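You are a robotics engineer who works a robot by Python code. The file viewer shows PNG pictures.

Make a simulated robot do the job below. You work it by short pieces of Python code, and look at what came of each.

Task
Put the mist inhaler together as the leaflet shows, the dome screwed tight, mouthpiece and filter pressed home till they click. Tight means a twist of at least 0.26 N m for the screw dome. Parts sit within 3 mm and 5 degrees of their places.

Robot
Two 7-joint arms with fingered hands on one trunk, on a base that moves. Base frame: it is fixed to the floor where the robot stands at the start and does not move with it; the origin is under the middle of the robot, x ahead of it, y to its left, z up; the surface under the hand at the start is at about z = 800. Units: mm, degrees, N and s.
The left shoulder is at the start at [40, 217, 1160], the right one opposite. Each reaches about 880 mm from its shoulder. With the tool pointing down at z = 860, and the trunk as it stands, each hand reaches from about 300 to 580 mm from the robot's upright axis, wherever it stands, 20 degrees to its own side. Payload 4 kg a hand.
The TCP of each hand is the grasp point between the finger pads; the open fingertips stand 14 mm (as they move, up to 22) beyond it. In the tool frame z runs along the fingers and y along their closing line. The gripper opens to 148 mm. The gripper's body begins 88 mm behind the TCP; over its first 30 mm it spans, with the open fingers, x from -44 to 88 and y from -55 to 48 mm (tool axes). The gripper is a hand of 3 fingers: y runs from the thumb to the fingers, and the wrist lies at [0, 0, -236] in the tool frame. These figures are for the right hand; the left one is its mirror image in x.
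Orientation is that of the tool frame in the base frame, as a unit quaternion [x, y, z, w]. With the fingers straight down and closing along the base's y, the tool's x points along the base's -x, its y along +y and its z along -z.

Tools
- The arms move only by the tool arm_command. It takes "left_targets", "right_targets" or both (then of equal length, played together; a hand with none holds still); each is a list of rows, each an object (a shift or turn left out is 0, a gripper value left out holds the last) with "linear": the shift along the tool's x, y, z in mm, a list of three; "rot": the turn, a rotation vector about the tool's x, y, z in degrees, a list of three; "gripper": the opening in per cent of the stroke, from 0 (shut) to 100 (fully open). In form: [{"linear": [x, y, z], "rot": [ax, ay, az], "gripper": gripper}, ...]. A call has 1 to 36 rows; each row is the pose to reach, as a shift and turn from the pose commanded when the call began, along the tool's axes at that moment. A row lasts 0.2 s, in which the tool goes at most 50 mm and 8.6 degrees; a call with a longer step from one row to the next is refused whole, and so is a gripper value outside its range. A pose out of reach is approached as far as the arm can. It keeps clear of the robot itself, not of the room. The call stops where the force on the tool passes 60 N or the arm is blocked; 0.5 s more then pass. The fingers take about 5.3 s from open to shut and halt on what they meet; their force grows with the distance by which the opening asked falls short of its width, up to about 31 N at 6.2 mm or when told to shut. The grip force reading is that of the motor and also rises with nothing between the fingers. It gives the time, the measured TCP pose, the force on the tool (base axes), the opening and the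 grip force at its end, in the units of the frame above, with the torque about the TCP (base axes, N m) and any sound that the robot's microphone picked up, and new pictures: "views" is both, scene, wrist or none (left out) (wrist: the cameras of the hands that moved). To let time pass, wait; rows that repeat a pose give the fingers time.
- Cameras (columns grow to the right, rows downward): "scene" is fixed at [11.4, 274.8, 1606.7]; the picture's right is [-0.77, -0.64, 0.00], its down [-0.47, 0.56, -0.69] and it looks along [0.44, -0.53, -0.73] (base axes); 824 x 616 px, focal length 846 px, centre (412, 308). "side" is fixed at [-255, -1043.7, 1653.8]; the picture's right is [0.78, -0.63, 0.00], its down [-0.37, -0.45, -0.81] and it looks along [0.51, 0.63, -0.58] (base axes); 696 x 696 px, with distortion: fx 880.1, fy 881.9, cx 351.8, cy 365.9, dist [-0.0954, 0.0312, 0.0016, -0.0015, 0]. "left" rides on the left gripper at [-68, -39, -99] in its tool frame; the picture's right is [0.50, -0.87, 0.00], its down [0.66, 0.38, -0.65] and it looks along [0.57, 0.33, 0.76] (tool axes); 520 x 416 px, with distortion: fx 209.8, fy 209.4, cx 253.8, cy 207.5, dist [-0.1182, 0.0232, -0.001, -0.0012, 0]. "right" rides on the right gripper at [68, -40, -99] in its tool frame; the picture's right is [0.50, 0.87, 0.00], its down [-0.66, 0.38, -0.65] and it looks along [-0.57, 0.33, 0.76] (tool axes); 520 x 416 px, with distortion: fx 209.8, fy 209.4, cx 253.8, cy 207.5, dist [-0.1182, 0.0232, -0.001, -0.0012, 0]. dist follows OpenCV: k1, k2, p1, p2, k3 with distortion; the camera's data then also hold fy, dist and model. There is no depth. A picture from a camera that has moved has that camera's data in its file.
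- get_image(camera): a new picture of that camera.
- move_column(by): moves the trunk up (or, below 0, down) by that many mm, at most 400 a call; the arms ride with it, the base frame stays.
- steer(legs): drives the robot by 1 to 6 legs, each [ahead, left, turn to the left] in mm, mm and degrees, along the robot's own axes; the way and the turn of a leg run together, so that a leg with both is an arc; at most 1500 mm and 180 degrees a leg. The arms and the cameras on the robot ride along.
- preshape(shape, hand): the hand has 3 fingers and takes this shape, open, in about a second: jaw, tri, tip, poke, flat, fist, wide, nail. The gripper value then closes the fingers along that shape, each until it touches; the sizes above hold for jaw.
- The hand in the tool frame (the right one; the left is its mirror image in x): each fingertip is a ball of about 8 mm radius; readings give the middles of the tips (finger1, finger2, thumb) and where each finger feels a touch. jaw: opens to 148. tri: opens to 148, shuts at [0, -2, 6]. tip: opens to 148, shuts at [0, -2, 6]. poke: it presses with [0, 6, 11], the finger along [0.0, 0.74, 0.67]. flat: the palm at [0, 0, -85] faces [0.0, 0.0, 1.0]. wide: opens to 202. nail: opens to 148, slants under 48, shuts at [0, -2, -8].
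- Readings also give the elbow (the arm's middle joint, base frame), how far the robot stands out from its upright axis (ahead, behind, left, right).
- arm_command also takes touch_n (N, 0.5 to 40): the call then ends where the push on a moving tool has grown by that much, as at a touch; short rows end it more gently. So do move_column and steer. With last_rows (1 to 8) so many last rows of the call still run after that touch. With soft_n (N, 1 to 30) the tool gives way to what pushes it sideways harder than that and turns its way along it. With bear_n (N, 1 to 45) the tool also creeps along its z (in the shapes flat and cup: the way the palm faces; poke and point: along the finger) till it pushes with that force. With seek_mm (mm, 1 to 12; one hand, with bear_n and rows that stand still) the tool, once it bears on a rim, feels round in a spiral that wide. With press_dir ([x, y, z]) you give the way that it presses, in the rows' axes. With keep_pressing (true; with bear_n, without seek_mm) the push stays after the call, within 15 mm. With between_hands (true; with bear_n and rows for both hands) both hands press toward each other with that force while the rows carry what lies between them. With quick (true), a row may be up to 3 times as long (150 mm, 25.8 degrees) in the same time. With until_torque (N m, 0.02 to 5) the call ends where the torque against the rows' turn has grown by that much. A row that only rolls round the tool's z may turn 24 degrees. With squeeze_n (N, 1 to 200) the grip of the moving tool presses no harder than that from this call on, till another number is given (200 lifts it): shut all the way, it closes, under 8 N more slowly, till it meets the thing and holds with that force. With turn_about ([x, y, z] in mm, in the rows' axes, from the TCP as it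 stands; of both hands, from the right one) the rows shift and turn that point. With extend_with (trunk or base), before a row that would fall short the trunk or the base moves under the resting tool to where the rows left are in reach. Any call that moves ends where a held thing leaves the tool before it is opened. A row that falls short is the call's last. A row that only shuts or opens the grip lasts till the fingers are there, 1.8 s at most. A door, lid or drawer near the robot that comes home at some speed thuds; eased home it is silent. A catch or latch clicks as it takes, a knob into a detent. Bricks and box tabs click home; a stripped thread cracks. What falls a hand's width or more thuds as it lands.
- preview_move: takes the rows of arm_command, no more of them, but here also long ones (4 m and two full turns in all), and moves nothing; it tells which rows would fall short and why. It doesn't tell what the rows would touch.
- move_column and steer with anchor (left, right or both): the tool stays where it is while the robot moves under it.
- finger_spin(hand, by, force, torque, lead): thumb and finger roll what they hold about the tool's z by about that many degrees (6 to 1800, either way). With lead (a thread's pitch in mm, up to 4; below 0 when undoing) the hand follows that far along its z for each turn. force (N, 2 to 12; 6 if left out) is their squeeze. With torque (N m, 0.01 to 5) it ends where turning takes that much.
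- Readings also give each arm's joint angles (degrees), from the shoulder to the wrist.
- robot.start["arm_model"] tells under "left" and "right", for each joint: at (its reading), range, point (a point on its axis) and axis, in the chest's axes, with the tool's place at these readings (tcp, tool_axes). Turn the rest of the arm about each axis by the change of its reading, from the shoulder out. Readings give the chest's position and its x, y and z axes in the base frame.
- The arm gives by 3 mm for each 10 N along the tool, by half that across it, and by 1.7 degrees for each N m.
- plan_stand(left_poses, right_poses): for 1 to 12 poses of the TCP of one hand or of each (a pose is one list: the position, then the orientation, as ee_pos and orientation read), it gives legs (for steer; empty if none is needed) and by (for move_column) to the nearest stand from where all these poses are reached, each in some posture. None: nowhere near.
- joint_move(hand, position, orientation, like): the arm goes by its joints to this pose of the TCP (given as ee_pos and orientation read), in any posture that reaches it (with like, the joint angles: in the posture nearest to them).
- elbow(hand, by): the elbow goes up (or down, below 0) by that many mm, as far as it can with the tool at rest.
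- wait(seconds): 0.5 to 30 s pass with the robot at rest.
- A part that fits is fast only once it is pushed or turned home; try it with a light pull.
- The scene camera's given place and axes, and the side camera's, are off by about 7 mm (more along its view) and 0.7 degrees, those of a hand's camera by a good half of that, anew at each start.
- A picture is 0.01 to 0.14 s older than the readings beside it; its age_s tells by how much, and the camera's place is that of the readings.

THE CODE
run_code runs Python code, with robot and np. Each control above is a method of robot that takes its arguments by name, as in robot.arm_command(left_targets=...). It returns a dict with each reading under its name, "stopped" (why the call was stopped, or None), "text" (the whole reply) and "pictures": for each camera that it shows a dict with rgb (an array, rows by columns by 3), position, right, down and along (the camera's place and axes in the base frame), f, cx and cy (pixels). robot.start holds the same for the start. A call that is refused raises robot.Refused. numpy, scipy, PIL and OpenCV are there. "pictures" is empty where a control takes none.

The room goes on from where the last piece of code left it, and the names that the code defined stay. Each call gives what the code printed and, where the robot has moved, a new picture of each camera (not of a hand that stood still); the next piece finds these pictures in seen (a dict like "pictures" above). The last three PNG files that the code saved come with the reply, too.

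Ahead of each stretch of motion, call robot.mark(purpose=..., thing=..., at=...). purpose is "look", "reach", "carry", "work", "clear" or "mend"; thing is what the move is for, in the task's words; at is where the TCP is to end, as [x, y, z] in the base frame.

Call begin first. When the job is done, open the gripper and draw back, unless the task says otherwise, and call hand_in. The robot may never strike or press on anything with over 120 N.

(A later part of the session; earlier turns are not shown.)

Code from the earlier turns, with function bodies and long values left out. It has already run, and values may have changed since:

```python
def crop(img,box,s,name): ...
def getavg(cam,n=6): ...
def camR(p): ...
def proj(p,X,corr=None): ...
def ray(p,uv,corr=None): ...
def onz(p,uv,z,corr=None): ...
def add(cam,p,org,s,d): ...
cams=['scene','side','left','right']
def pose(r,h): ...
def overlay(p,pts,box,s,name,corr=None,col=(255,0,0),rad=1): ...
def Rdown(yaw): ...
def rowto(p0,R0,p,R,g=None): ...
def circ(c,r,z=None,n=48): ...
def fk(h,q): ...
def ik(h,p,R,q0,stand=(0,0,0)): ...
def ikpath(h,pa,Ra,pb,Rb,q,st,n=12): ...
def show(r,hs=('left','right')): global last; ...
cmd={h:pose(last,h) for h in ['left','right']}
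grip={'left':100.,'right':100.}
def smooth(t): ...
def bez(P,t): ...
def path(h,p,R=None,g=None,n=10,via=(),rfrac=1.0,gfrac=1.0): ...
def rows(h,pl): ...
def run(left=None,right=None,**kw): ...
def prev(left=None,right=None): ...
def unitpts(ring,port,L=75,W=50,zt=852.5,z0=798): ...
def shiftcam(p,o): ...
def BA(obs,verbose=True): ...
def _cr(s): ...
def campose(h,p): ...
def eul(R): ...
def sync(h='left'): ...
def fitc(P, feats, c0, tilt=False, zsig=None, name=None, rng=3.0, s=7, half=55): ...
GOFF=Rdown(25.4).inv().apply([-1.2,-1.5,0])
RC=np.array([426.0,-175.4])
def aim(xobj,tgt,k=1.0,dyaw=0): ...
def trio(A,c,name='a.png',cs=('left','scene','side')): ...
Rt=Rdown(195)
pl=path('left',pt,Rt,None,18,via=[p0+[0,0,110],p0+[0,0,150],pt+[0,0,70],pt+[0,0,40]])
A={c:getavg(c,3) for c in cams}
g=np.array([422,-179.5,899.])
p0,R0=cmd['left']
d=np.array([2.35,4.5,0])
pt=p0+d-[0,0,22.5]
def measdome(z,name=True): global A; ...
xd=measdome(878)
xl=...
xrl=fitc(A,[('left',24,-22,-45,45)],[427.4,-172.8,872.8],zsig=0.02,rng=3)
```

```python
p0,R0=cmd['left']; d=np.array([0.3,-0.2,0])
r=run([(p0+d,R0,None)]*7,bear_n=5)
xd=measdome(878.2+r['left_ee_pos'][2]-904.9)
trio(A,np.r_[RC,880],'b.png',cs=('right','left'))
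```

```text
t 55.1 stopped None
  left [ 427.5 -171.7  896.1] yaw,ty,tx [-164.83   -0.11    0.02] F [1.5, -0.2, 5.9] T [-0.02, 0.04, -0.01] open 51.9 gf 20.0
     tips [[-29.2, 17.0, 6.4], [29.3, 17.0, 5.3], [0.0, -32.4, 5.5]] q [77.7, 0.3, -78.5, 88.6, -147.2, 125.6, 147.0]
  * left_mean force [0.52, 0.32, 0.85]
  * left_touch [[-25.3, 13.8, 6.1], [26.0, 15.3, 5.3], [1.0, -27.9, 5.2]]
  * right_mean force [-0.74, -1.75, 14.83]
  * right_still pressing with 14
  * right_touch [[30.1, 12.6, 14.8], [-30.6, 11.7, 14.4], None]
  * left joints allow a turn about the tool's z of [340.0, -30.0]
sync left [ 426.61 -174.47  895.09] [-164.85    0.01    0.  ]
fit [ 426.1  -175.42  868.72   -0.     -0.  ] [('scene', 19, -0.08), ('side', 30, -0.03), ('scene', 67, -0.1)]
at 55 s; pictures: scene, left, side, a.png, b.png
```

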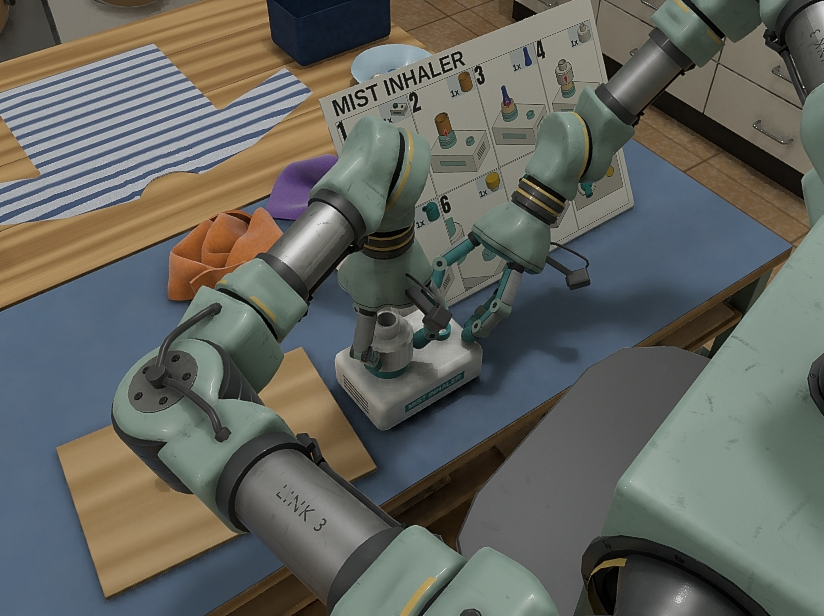

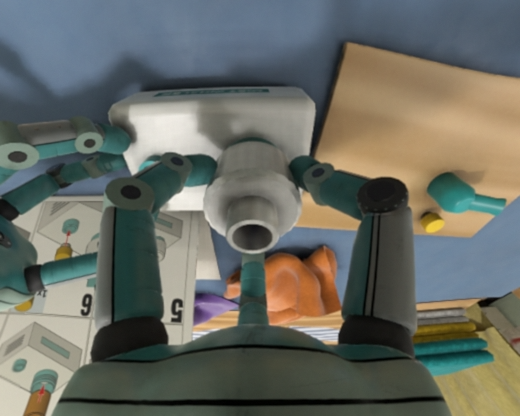

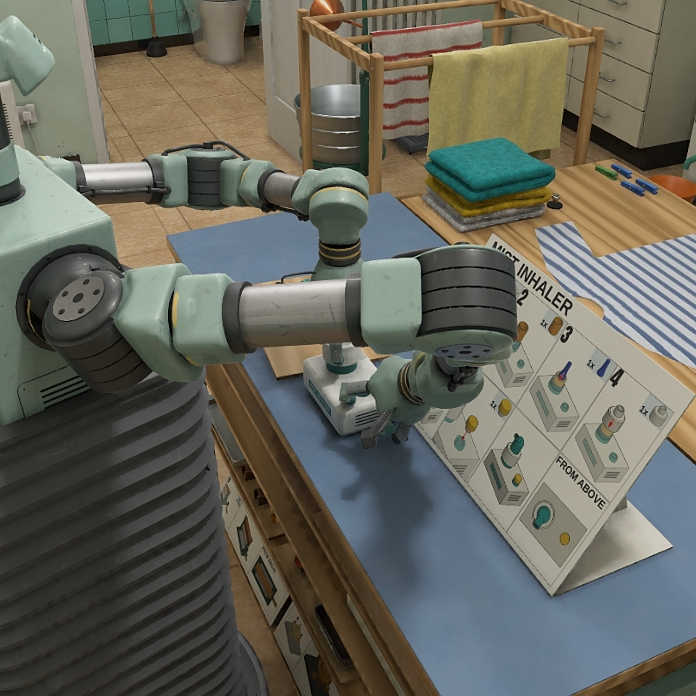

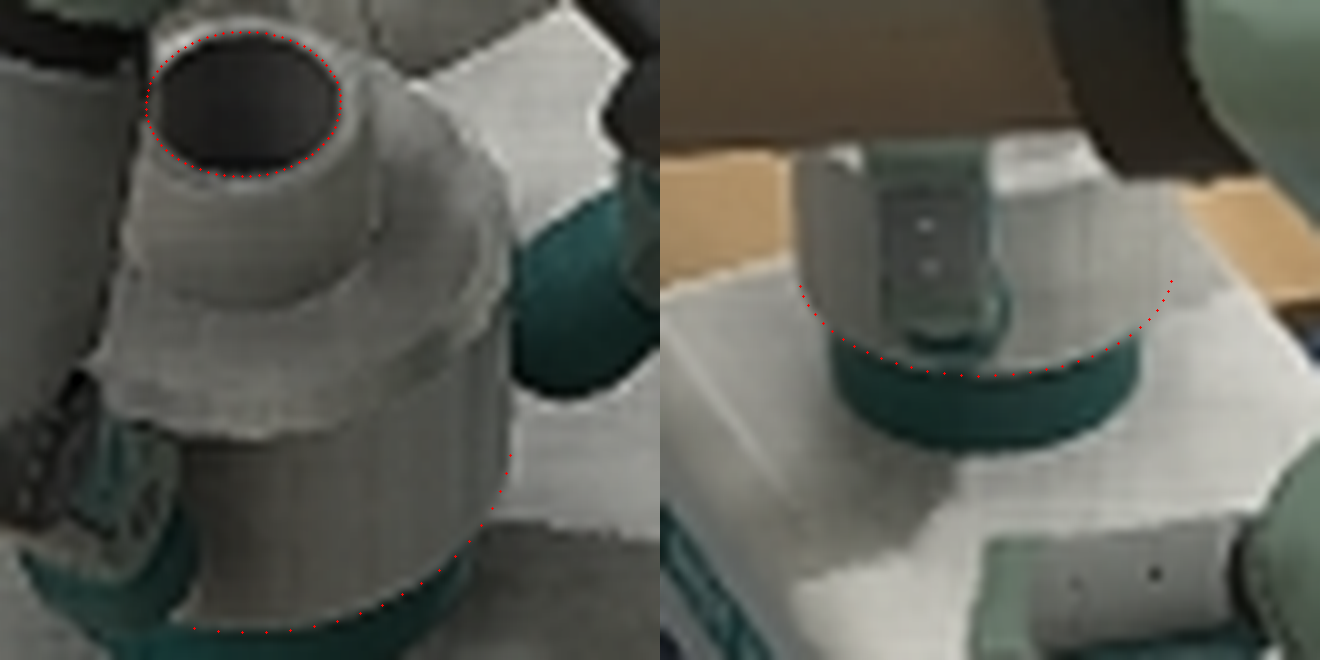

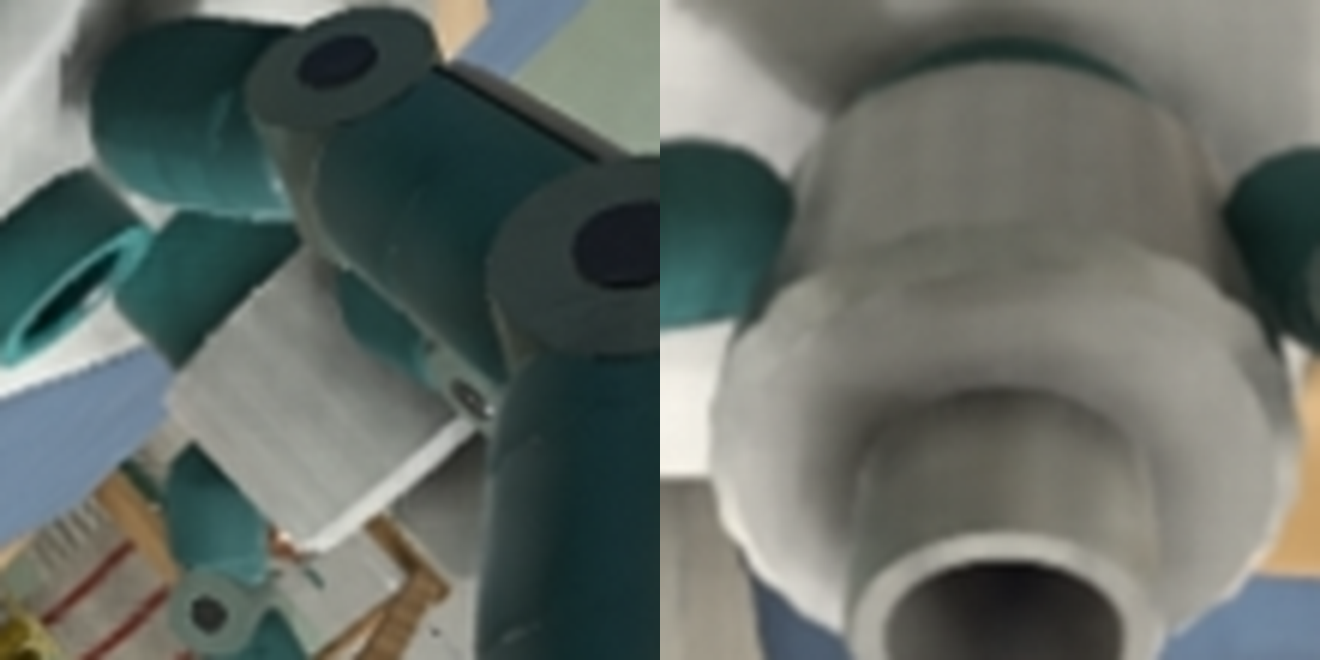

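```python
def turnrows(total,step,g=None):
    n=int(np.ceil(abs(total)/step))+2; w=np.ones(n); w[0]=w[-1]=0.33; w[1]=w[-2]=0.67
    a=np.cumsum(w)/w.sum()*total
    return [dict(linear=[0,0,0],rot=[0,0,float(x)],**({} if g is None else {'gripper':g})) for x in a]
rw=turnrows(310,13)
t=robot.preview_move(left_targets=rw)['text']; print(t)
if t.startswith('every'):
    robot.mark(purpose='work',thing='screw dome',at=list(cmd['left'][0]-[0,0,3]))
    r=robot.arm_command(left_targets=rw,bear_n=5,until_torque=0.2); show(r)
    xd=measdome(878.2+r['left_ee_pos'][2]-904.9)
    trio(A,np.r_[RC,880],'b.png',cs=('right','left'))
```

```text
every row is in reach
left fingertips at the last pose, as now bent (base frame): [[430.0, -207.0, 886.0], [454.0, -154.0, 887.0], [397.0, -159.0, 887.0]]
t 61.0 stopped None
  left [ 426.3 -173.7  891.7] yaw,ty,tx [-114.34   -0.09   -0.35] F [1.4, -1.0, 4.5] T [0.03, 0.03, 0.02] open 52.0 gf 20.1
     tips [[-29.2, 17.0, 6.4], [29.6, 16.7, 5.0], [0.0, -32.4, 5.5]] q [101.4, -1.6, -110.9, 88.7, -100.9, 81.8, -141.7]
  right [ 401.3 -279.1  856.7] yaw,ty,tx [-5.53 -5.8  45.5 ] F [0.2, -2.0, 13.6] T [0.23, -0.04, -0.1] open 48.3 gf 0.0
     tips [[28.0, 16.1, 5.5], [-28.2, 16.7, 6.0], [-0.1, -33.0, 6.7]] q [-65.8, 130.0, 24.0, 113.6, -4.8, 21.0, 61.3]
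  * left_touch [[-25.2, 13.1, 6.4], [26.4, 14.2, 5.3], [1.2, -27.9, 5.5]]
  * right_still pressing with 14
  * right_touch [[30.1, 11.5, 15.1], [-30.1, 12.0, 14.5], None]
  * left joints allow a turn about the tool's z of [30.0, -340.0]
sync left [ 425.68 -174.91  892.18] [-114.39    0.06   -0.32]
fit [ 426.15 -175.59  865.18    0.     -0.  ] [('scene', 14, -0.16), ('side', 27, -0.03), ('scene', 68, -0.22)]
at 61 s; pictures: scene, left, side, a.png, b.png
```

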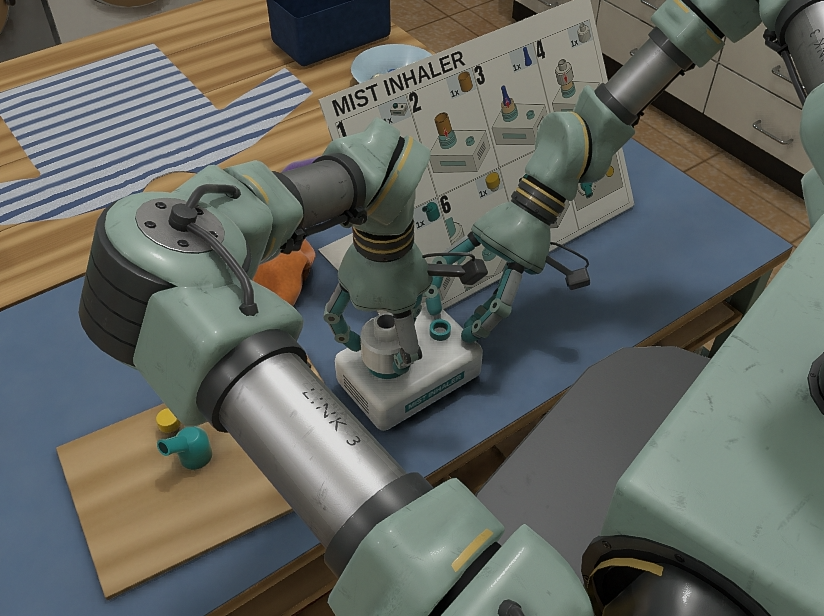

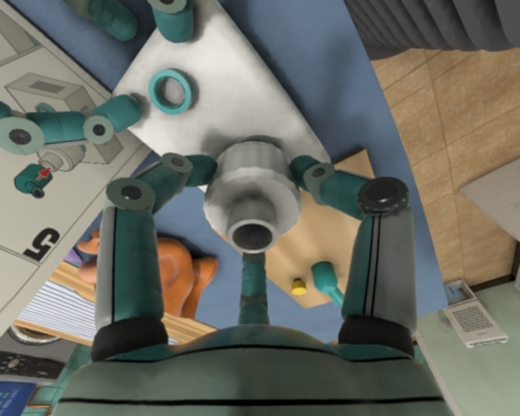

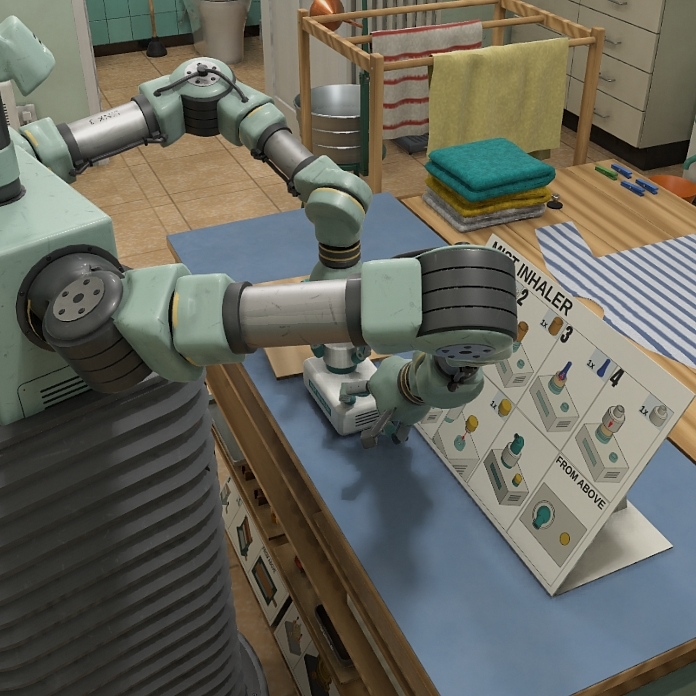

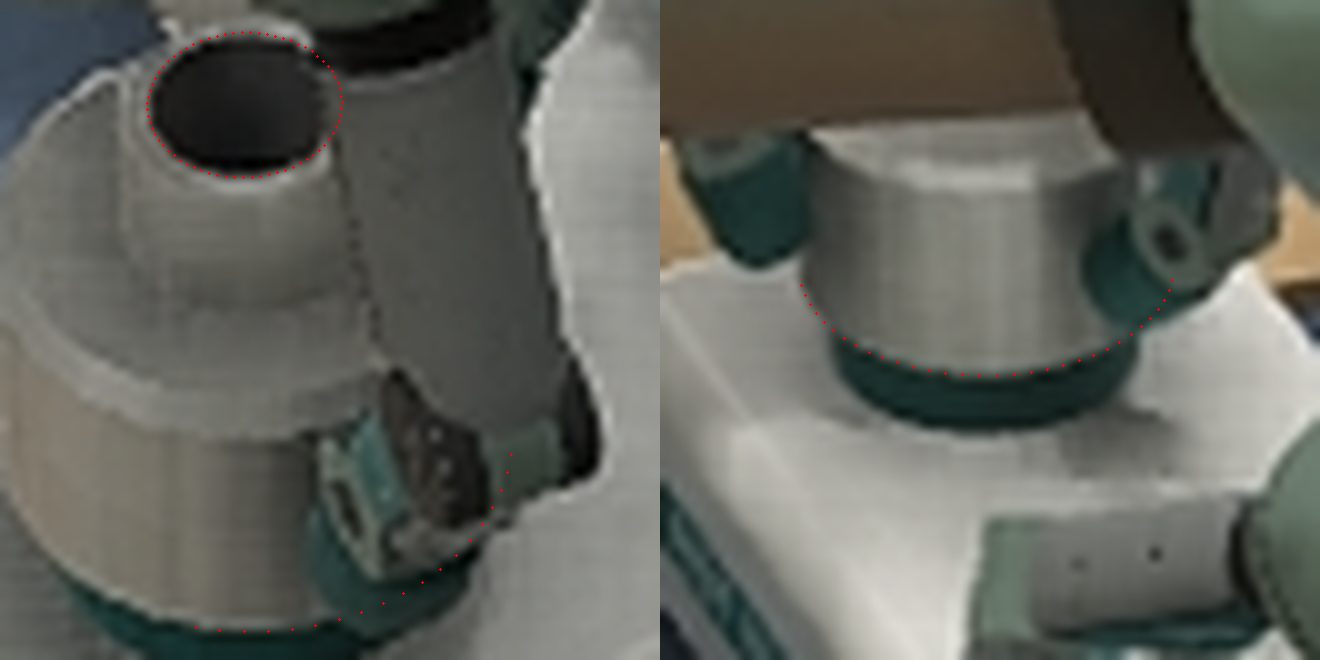

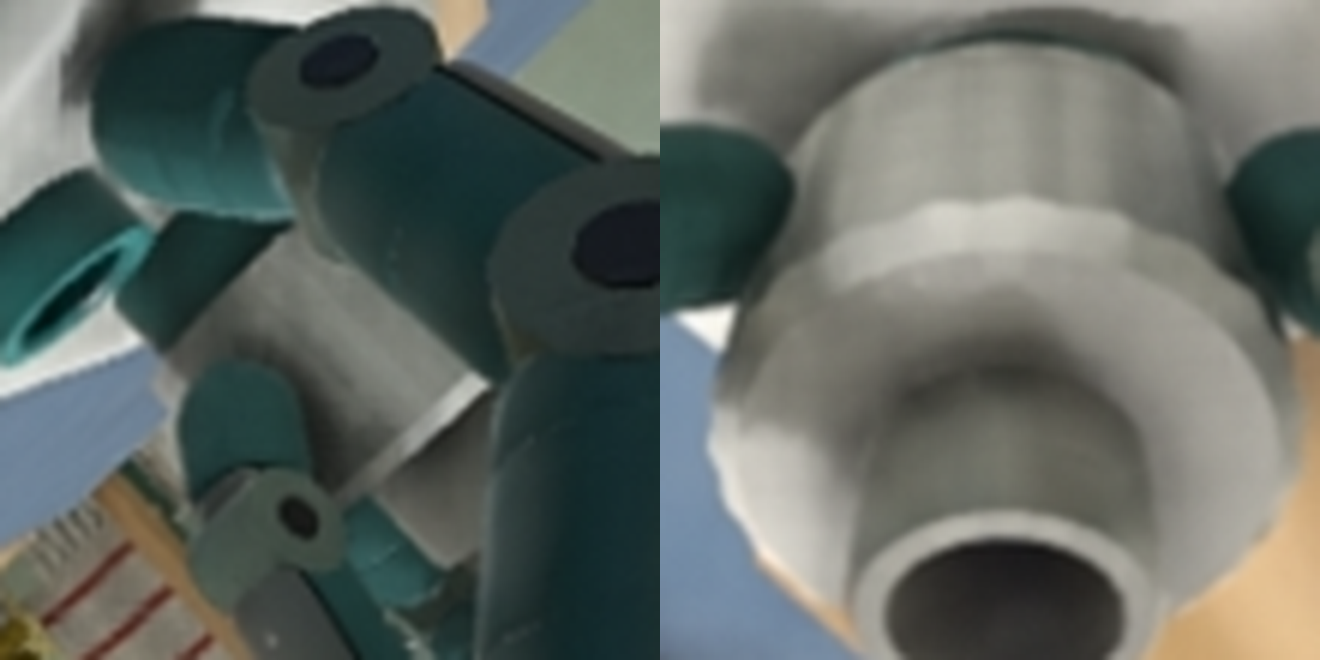

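```python
def rewind(total):
    rw=[dict(linear=[0,0,-1.5],rot=[0,0,0],gripper=45)]*2+[dict(x,linear=[0,0,-1.5]) for x in turnrows(-total,22)]
    t=robot.preview_move(left_targets=rw)['text']; print(t)
    assert t.startswith('every')
    r=robot.arm_command(left_targets=rw); show(r,['left']); grip['left']=45
rewind(310)
xd=measdome(865.2)
trio(A,np.r_[RC,885],'b.png',cs=('right','left'))
xl=fitc(A,[('left',29,0,-55,55),('left',10.5,55,-180,180)],np.r_[428,-173,xd[2]],zsig=0.05,rng=4)
print('dome in tool frame',cmd['left'][1].inv().apply(xl[:3]-cmd['left'][0]),' when held',Rdown(195).inv().apply(np.array([428.18+.25,-172.94+.25,878.19])-[426.29,-173.38,904.66]))
```

```text
every row is in reach
left fingertips at the last pose, as now bent (base frame): [[403.0, -197.0, 885.0], [460.0, -182.0, 886.0], [418.0, -141.0, 886.0]]
t 65.4 stopped None
  left [ 426.  -173.2  890.6] yaw,ty,tx [-164.71    0.11   -0.02] F [0.6, -0.1, 0.2] T [-0.01, 0.0, 0.02] open 67.3 gf 0.0
     tips [[-36.0, 21.0, 6.0], [36.0, 20.6, 6.1], [-0.3, -40.2, 5.4]] q [81.0, 0.9, -83.5, 88.7, -139.2, 118.2, 152.3]
  * right_still pressing with 14
  * right_touch [[30.0, 12.3, 15.8], [-29.7, 12.1, 16.5], None]
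  * left joints allow a turn about the tool's z of [340.0, -30.0]
sync left [ 425.51 -172.61  892.5 ] [-164.77    0.08   -0.03]
fit [ 426.04 -175.48  865.39    0.     -0.  ] [('scene', 18, -0.16), ('side', 28, -0.01), ('scene', 68, -0.16)]
fit [ 429.51 -172.05  865.39    0.      0.  ] [('left', 20, 0.56), ('left', 72, -0.13)]
dome in tool frame [ 4.05  0.5  27.1 ]  when held [ 2.25 -0.11 26.47]
at 65 s; pictures: scene, left, side, a.png, b.png
```

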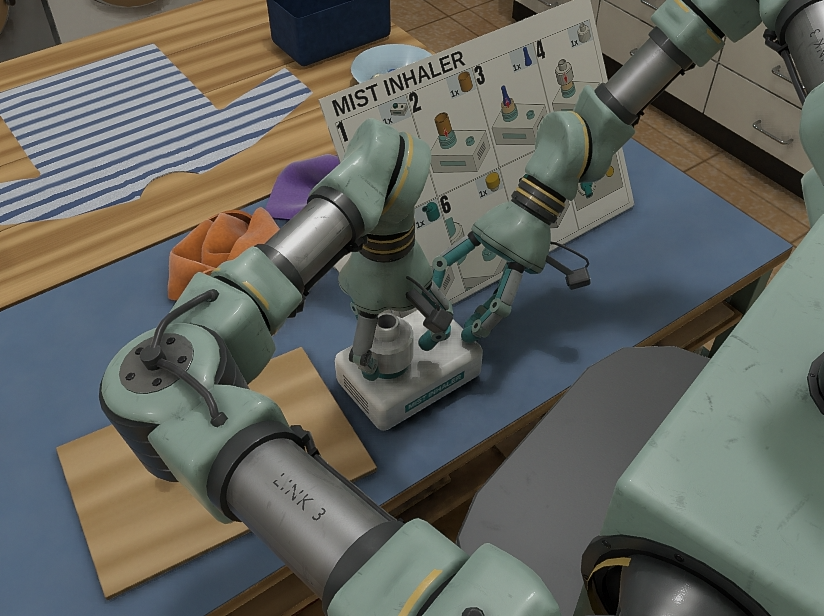

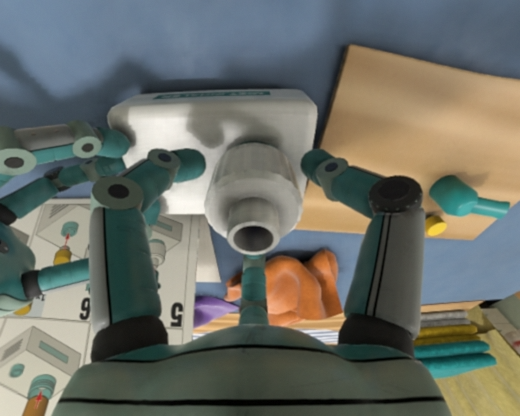

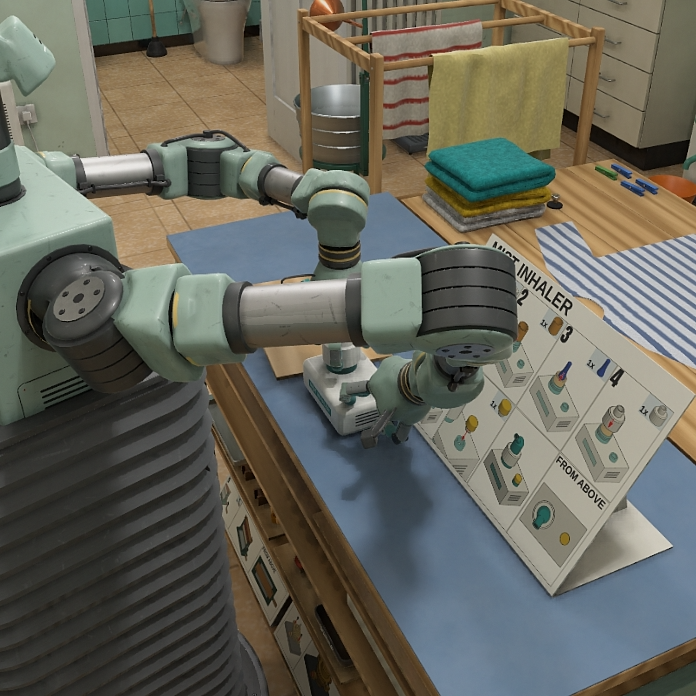

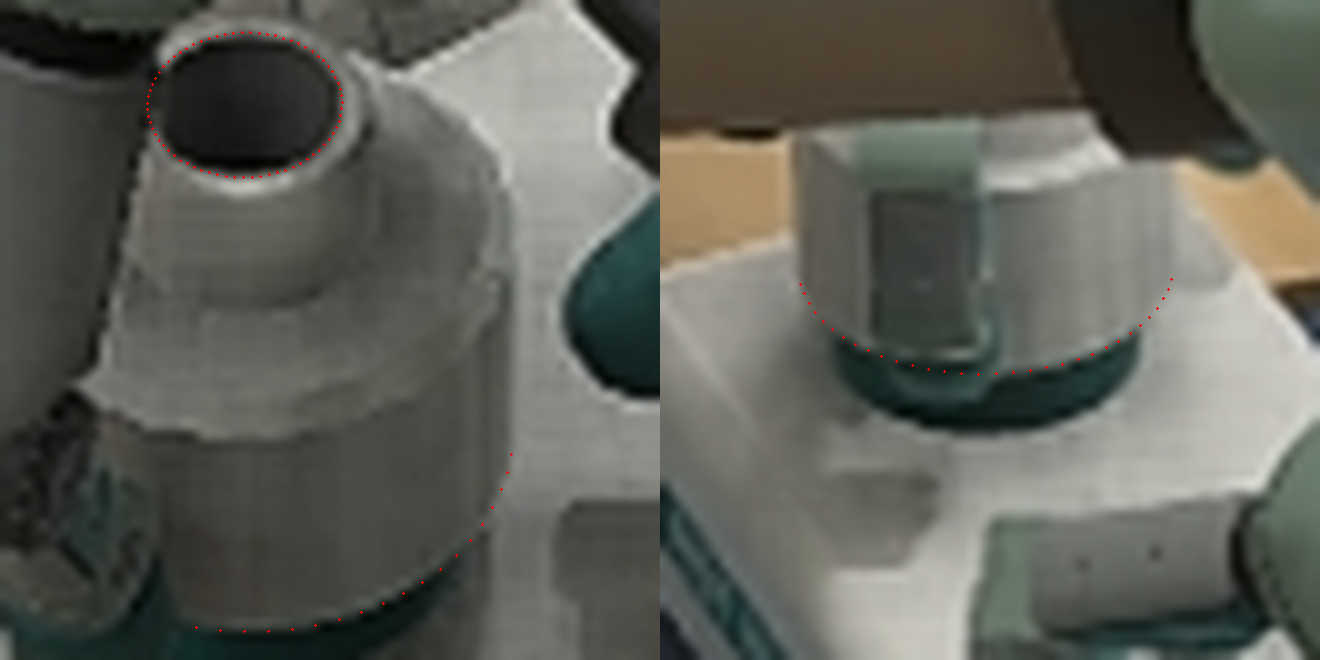

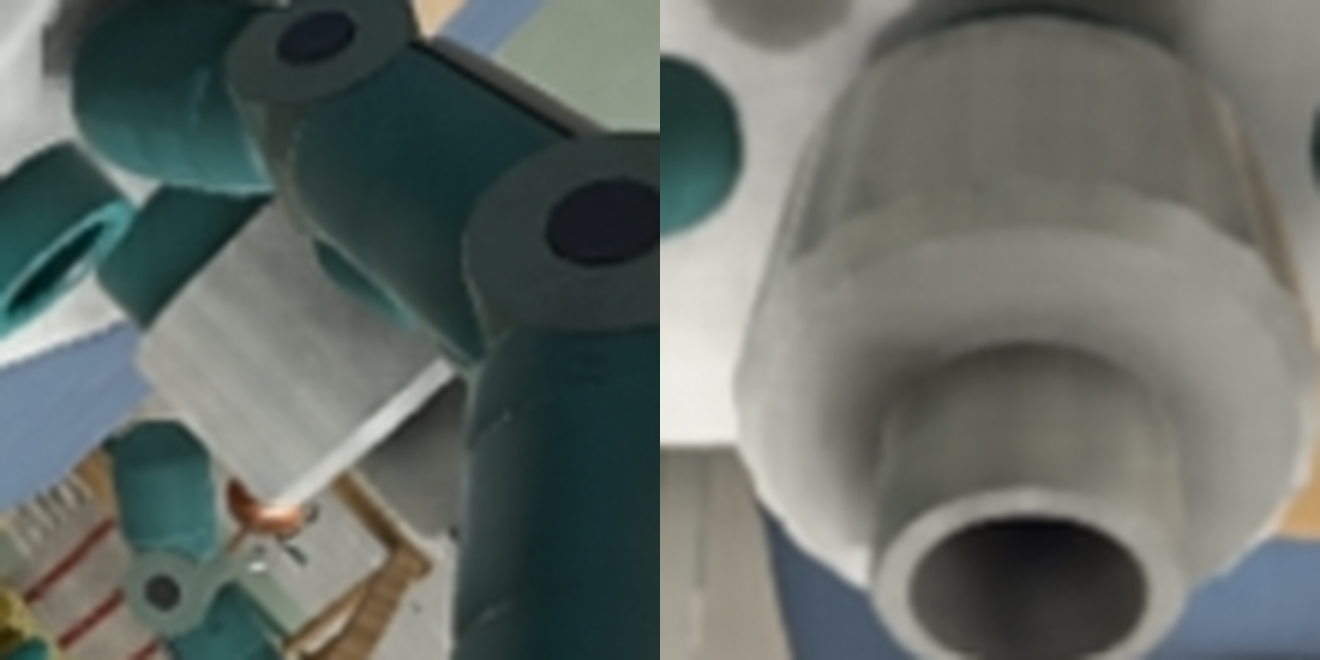

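```python
r=robot.arm_command(left_targets=[dict(linear=[1.0,0.3,0],gripper=41),dict(linear=[1.0,0.3,0],gripper=0)],squeeze_n=20); show(r,['left']); grip['left']=0
rw=turnrows(305,9.0); print(len(rw))
r=robot.arm_command(left_targets=rw,bear_n=5,until_torque=0.13); show(r)
xd=measdome(878.2+r['left_ee_pos'][2]-904.9)
trio(A,np.r_[RC,880],'b.png',cs=('right','left'))
```

```text
t 66.6 stopped None
  left [ 427.7 -173.8  890.7] yaw,ty,tx [-164.83    0.11   -0.02] F [-0.5, -0.1, -0.2] T [0.02, 0.01, -0.03] open 53.0 gf 19.9
     tips [[-29.7, 17.0, 5.6], [28.9, 16.3, 4.8], [0.0, -33.0, 4.4]] q [81.0, 0.8, -83.6, 88.3, -139.1, 118.0, 152.0]
  * left_touch [[-24.1, 14.9, 5.9], [25.0, 13.9, 5.1], [-0.6, -27.3, 5.7]]
  * right_still pressing with 14
  * right_touch [[29.9, 11.8, 15.0], [-29.6, 12.3, 14.7], None]
  * left joints allow a turn about the tool's z of [340.0, -30.0]
36
t 74.6 stopped None
  left [ 427.3 -173.5  886.3] yaw,ty,tx [-109.54    0.09   -0.07] F [-0.1, -0.2, 3.6] T [0.04, 0.1, 0.05] open 53.7 gf 19.7
     tips [[-30.7, 16.0, 4.9], [28.9, 16.3, 4.8], [-1.1, -34.5, 5.0]] q [101.8, -2.1, -112.3, 88.2, -99.6, 80.4, -136.9]
  right [ 401.  -278.9  856.7] yaw,ty,tx [-5.73 -5.64 45.5 ] F [1.0, -1.0, 13.0] T [0.25, 0.09, 0.04] open 49.3 gf 0.1
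     tips [[28.0, 16.1, 5.5], [-28.6, 15.6, 6.6], [-0.1, -33.0, 6.7]] q [-65.7, 130.1, 24.0, 113.6, -4.8, 21.3, 61.3]
  * left_touch [[-25.6, 12.7, 5.0], [24.9, 12.7, 5.0], [-1.2, -29.1, 5.4]]
  * right_still pressing with 14
  * right_touch [[30.1, 11.8, 14.7], [-30.0, 11.5, 14.8], None]
  * left joints allow a turn about the tool's z of [30.0, -340.0]
sync left [ 426.25 -173.3   887.65] [-109.49    0.16   -0.2 ]
fit [ 425.83 -175.35  862.07    0.      0.  ] [('scene', 14, -0.11), ('side', 26, -0.04), ('scene', 71, -0.19)]
at 75 s; pictures: scene, left, side, a.png, b.png
```

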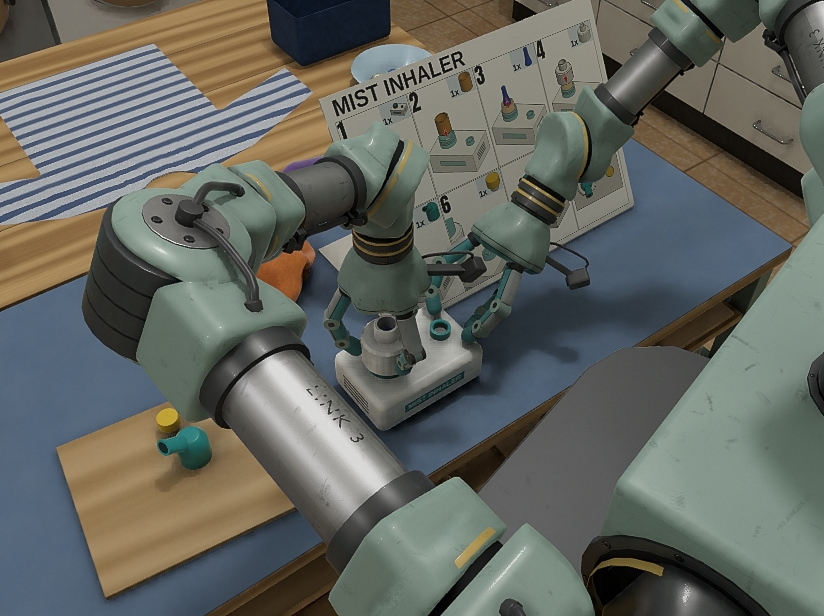

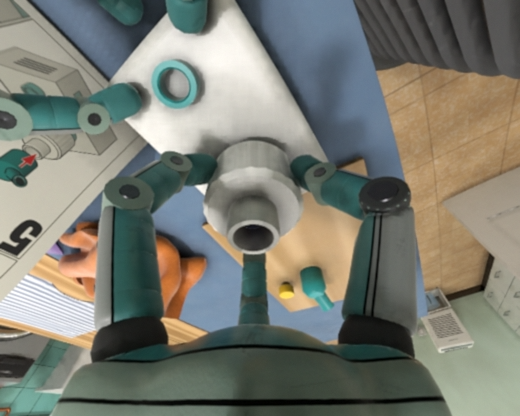

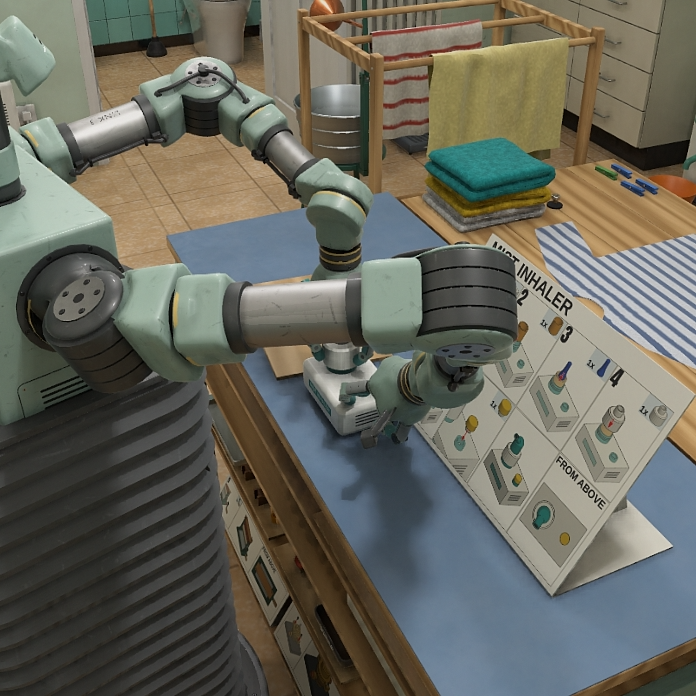

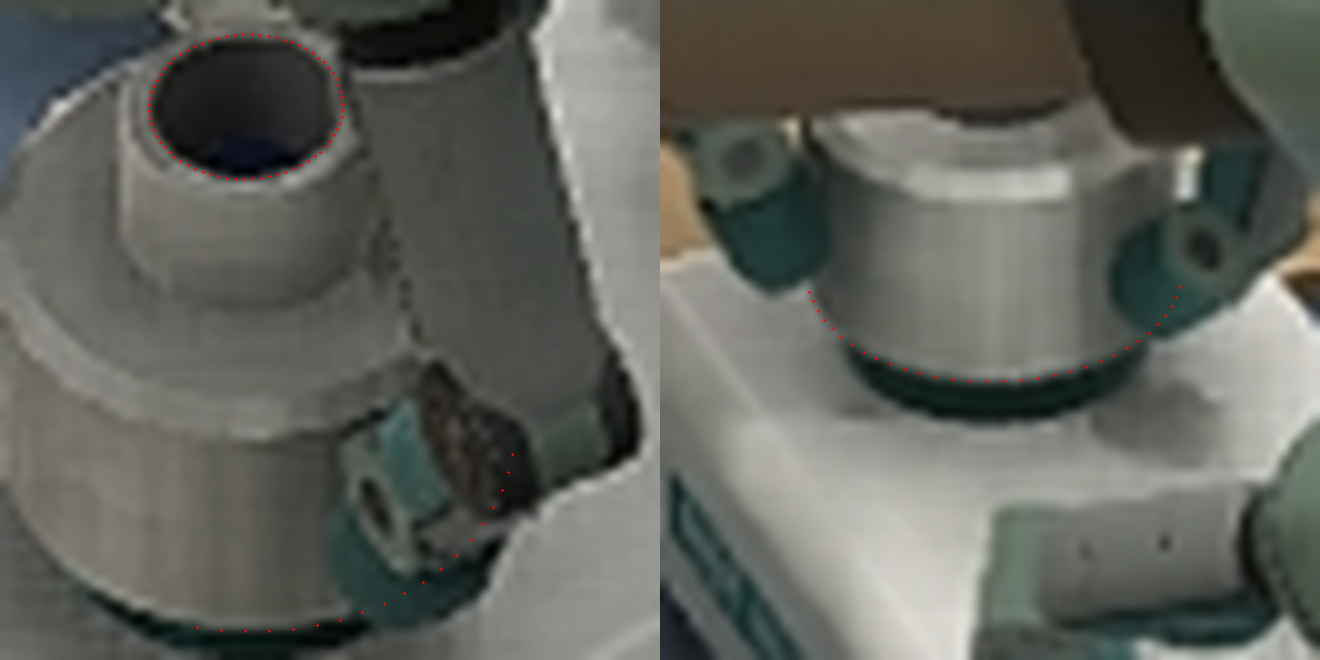

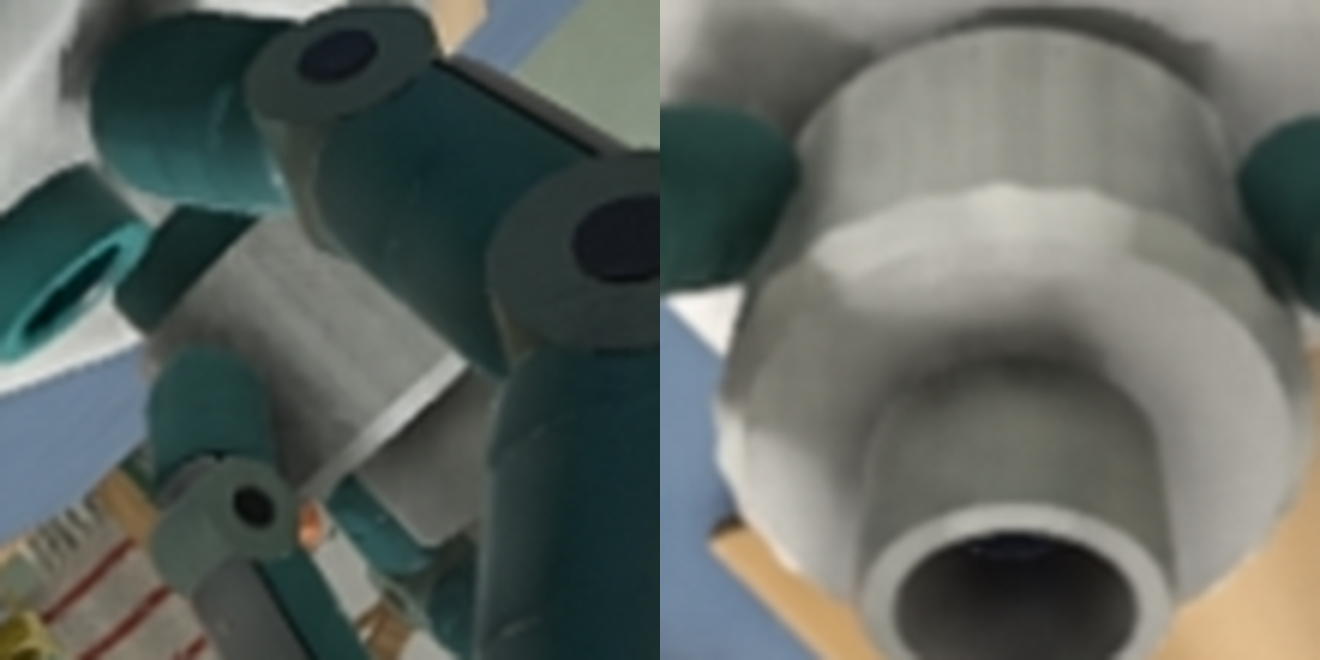

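```python
rewind(220)
sync()
d=cmd['left'][1].inv().apply(np.array([426.4,-173.8,889.5])-cmd['left'][0]); print(d)
d=[float(v) for v in d]
r=robot.arm_command(left_targets=[dict(linear=d,gripper=41),dict(linear=d,gripper=0)],squeeze_n=22); show(r,['left']); grip['left']=0
rw=turnrows(200,6.0); print(len(rw))
r=robot.arm_command(left_targets=rw,bear_n=5,until_torque=0.15); show(r)
xd=measdome(861)
trio(A,np.r_[RC,880],'b.png',cs=('right','left'))
```

```text
every row is in reach
left fingertips at the last pose, as now bent (base frame): [[402.0, -151.0, 881.0], [422.0, -206.0, 881.0], [459.0, -161.0, 881.0]]
t 78.0 stopped None
  left [ 428.7 -173.   885.4] yaw,ty,tx [110.46  -0.03  -0.16] F [0.3, 0.1, -0.4] T [0.0, 0.01, -0.03] open 66.6 gf 0.1
     tips [[-34.9, 20.1, 6.1], [35.2, 20.3, 4.4], [-0.1, -41.7, 6.1]] q [91.1, 0.8, -98.0, 88.4, -118.9, 98.2, 78.1]
  * right_still pressing with 14
  * right_touch [[29.8, 12.9, 15.1], [-29.7, 12.4, 15.3], None]
  * left joints allow a turn about the tool's z of [250.0, -120.0]
sync left [ 427.91 -174.37  886.37] [110.41  -0.    -0.13]
[-1.06  1.21 -3.13]
t 79.1 stopped None
  left [ 426.5 -172.8  887.8] yaw,ty,tx [110.27  -0.03  -0.16] F [1.2, -0.5, 0.0] T [0.0, -0.04, -0.05] open 53.7 gf 22.2
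     tips [[-29.3, 15.8, 4.8], [29.8, 17.2, 5.5], [0.0, -34.1, 5.2]] q [91.3, 0.9, -97.9, 89.0, -118.9, 98.4, 78.4]
  * left_touch [[-23.3, 13.8, 5.4], [25.4, 14.8, 5.2], [-0.7, -28.8, 5.0]]
  * right_still pressing with 14
  * right_touch [[29.5, 11.7, 14.8], [-29.8, 11.4, 15.1], None]
  * left joints allow a turn about the tool's z of [250.0, -120.0]
36
t 84.3 stopped stopped in row 24 (left hand): the torque grew by the amount asked; the commanded pose is now the measured one
  left [ 428.2 -174.2  886. ] yaw,ty,tx [-11.37  -0.31  -0.38] F [0.4, 0.5, 0.1] T [0.02, -0.04, 0.01] open 54.3 gf 22.1
     tips [[-29.3, 15.8, 4.8], [29.0, 18.1, 4.8], [0.0, -34.1, 5.2]] q [99.0, -1.0, -108.5, 88.6, -105.1, 84.7, -38.9]
  right [ 401.3 -279.1  856.7] yaw,ty,tx [-5.58 -5.7  45.39] F [1.3, -1.7, 13.7] T [0.26, -0.02, -0.08] open 48.7 gf 0.0
     tips [[28.0, 16.1, 5.5], [-27.6, 16.1, 5.7], [-0.1, -33.0, 6.7]] q [-65.6, 130.0, 23.9, 113.7, -4.8, 21.1, 61.3]
  * left_touch [[-23.8, 14.3, 5.4], [24.6, 14.5, 4.8], [0.0, -29.2, 4.6]]
  * right_still pressing with 14
  * right_touch [[30.5, 12.0, 15.1], [-30.0, 12.5, 15.4], None]
  * left joints allow a turn about the tool's z of [130.0, -240.0]
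  * stopped in row 24 (left hand) the torque grew by the amount asked; the commanded pose is now the measured one
sync left [ 427.75 -173.93  886.61] [-11.32  -0.28  -0.33]
fit [ 425.7  -175.32  860.79    0.     -0.  ] [('scene', 14, -0.34), ('side', 30, -0.09), ('scene', 46, -0.01)]
at 84 s; pictures: scene, left, side, a.png, b.png
```

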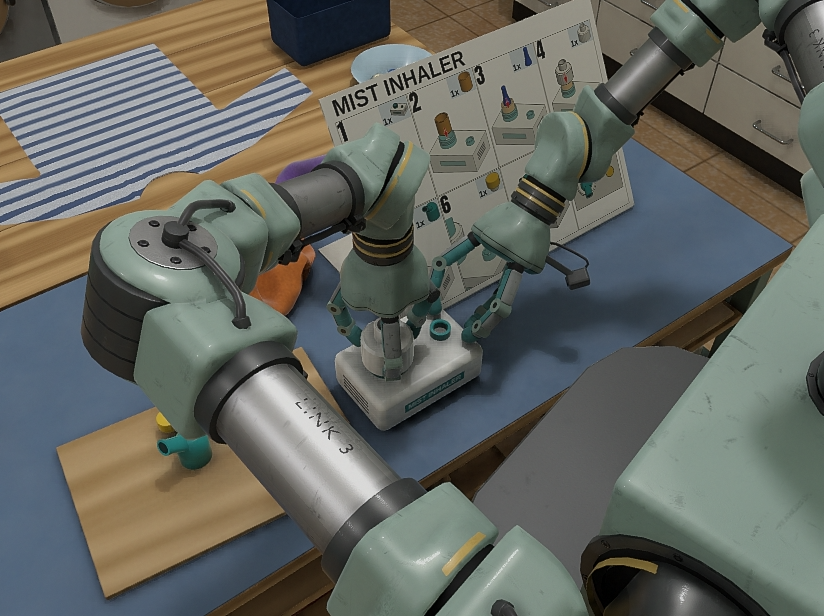

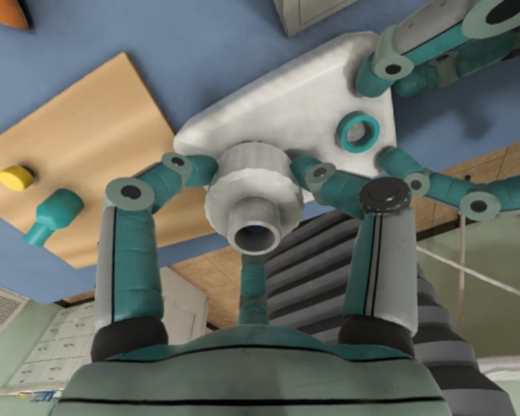

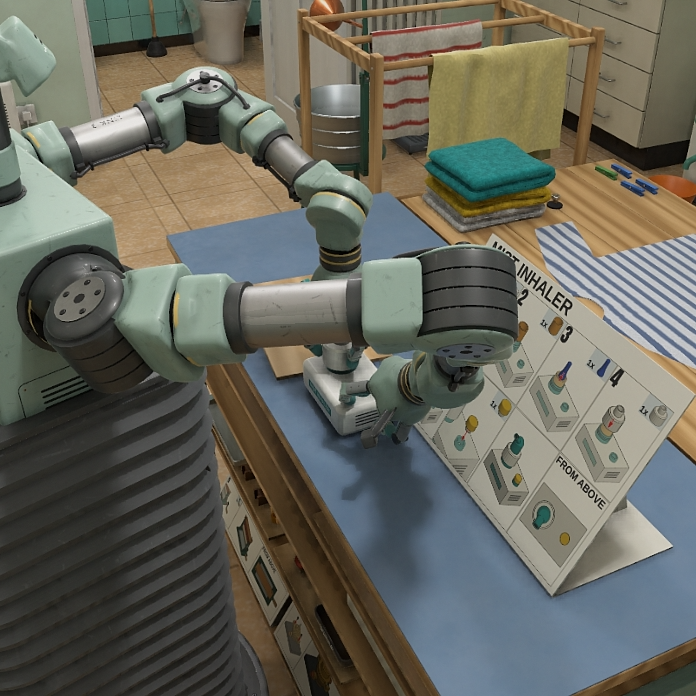

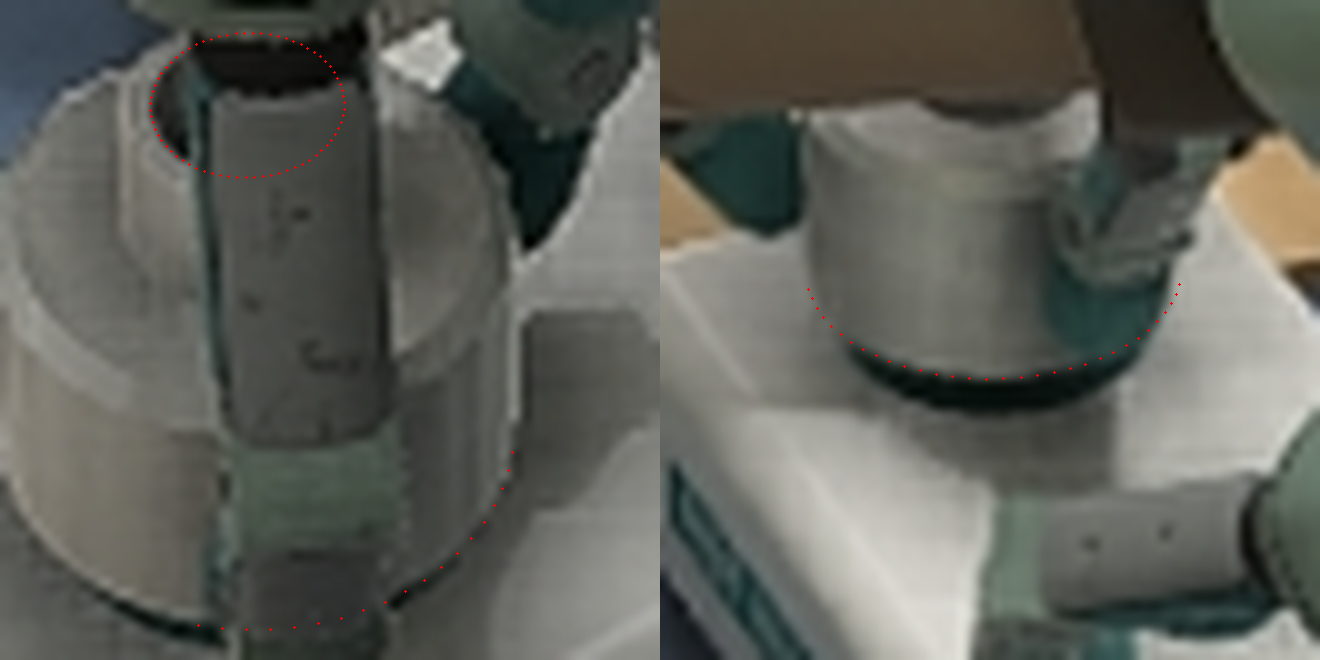

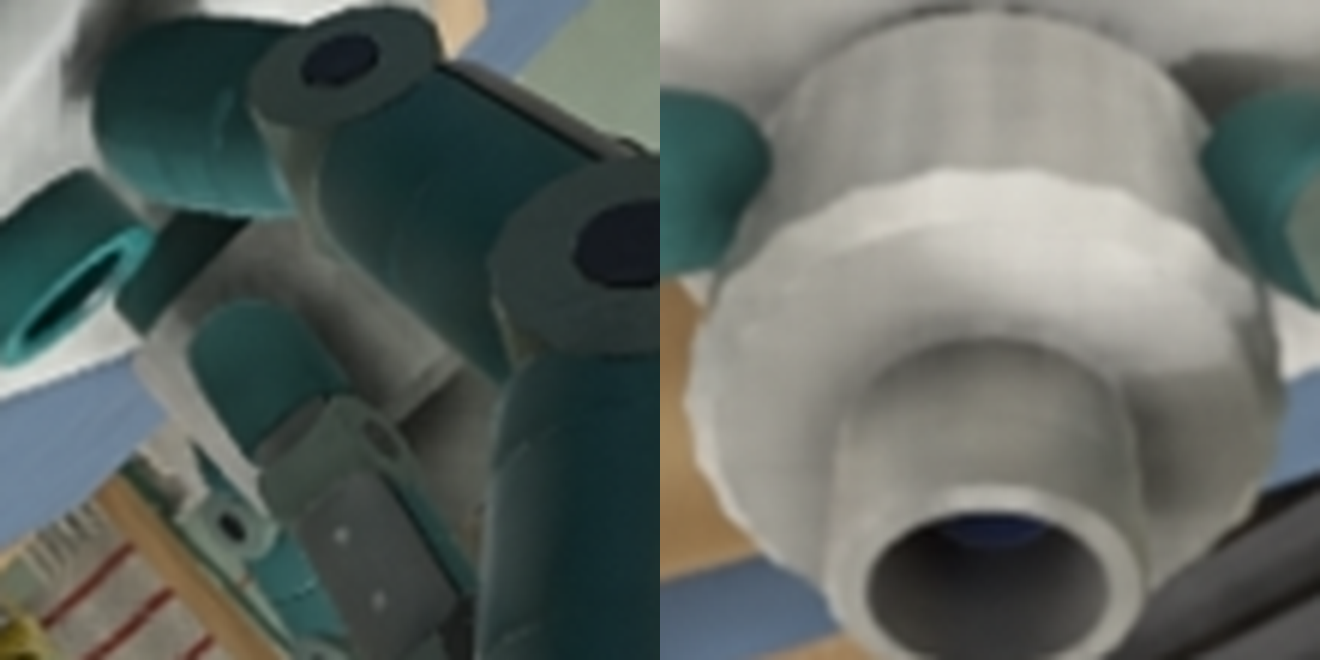

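```python
tq=0.0
for i in range(6):
    rw=[dict(rot=[0,0,1.5*k]) for k in range(1,7)]
    r=robot.arm_command(left_targets=rw,until_torque=max(0.05,0.39-tq)); show(r,['left'])
    tq=r['left_ft_torque'][2]
    if r['stopped'] or tq>0.345 or 'sound' in r['text'] or 'heard' in r['text']: break
print(r['text'])
xd=measdome(860.5)
```

```text
t 86.1 stopped stopped in row 5 (left hand): the torque grew by the amount asked; the commanded pose is now the measured one
  left [ 428.9 -174.1  885.9] yaw,ty,tx [-15.87  -0.29  -0.39] F [-0.1, -2.3, -0.1] T [0.02, 0.06, 0.31] open 54.2 gf 21.8
     tips [[-27.3, 16.3, 5.2], [29.9, 16.1, 4.3], [-0.1, -33.3, 4.9]] q [99.2, -1.1, -108.8, 88.5, -104.7, 84.3, -43.4]
  * left_touch [[-23.1, 16.5, 4.8], [25.0, 13.4, 4.6], [-0.8, -29.4, 4.3]]
  * right_still pressing with 14
  * right_touch [[30.2, 12.7, 14.7], [-29.9, 11.6, 15.4], None]
  * left joints allow a turn about the tool's z of [130.0, -240.0]
  * stopped in row 5 (left hand) the torque grew by the amount asked; the commanded pose is now the measured one
time: 86.1
left_ee_pos: [428.9, -174.1, 885.9]
left_orientation: [0.138, 0.99, -0.003, 0.003]
left_wrist_force: [-0.1, -2.3, -0.1]
left_ft_torque: [0.02, 0.06, 0.31]
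left_opening: 54.2
left_gripper_force: 21.8
left_shape: jaw
left_fingertips: [[-27.3, 16.3, 5.2], [29.9, 16.1, 4.3], [-0.1, -33.3, 4.9]]
left_touch: [[-23.1, 16.5, 4.8], [25.0, 13.4, 4.6], [-0.8, -29.4, 4.3]]
left_joint angles: [99.2, -1.1, -108.8, 88.5, -104.7, 84.3, -43.4]
left_elbow: [375.8, 92.7, 1207.0]
right_ee_pos: [401.2, -278.9, 856.7]
right_orientation: [0.064, 0.919, 0.387, 0.027]
right_wrist_force: [1.0, -0.5, 14.2]
right_still pressing with: 14
right_ft_torque: [0.25, 0.01, 0.0]
right_opening: 49.1
right_gripper_force: 0.0
right_shape: jaw
right_fingertips: [[28.0, 16.1, 5.5], [-27.6, 16.1, 5.7], [-0.1, -33.0, 6.7]]
right_touch: [[30.2, 12.7, 14.7], [-29.9, 11.6, 15.4], -]
right_joint angles: [-65.6, 130.0, 23.9, 113.7, -4.8, 21.1, 61.4]
right_elbow: [246.5, -580.3, 1232.7]
left joints allow a turn about the tool's z of: [130.0, -240.0]
trunk travel left (down, up): [-329.0, 176.0]
robot x, y, heading: [-24.9, -85.5, -0.3]
stands out: [533.0, 276.0, 276.0, 572.0]
chest position: [-19.9, -89.0, 1158.5]
chest axes: [[1.0, -0.0033, -0.0034], [0.0033, 1.0, 0.0018], [0.0034, -0.0018, 1.0]]
stopped in row 5 (left hand): the torque grew by the amount asked; the commanded pose is now the measured one
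sync left [ 428.81 -173.72  886.4 ] [-15.78  -0.42  -0.41]
fit [ 425.13 -174.94  860.78    0.     -0.  ] [('scene', 18, -0.51), ('side', 29, -0.12), ('scene', 44, 0.13)]
at 86 s; pictures: scene, left, side, a.png
```

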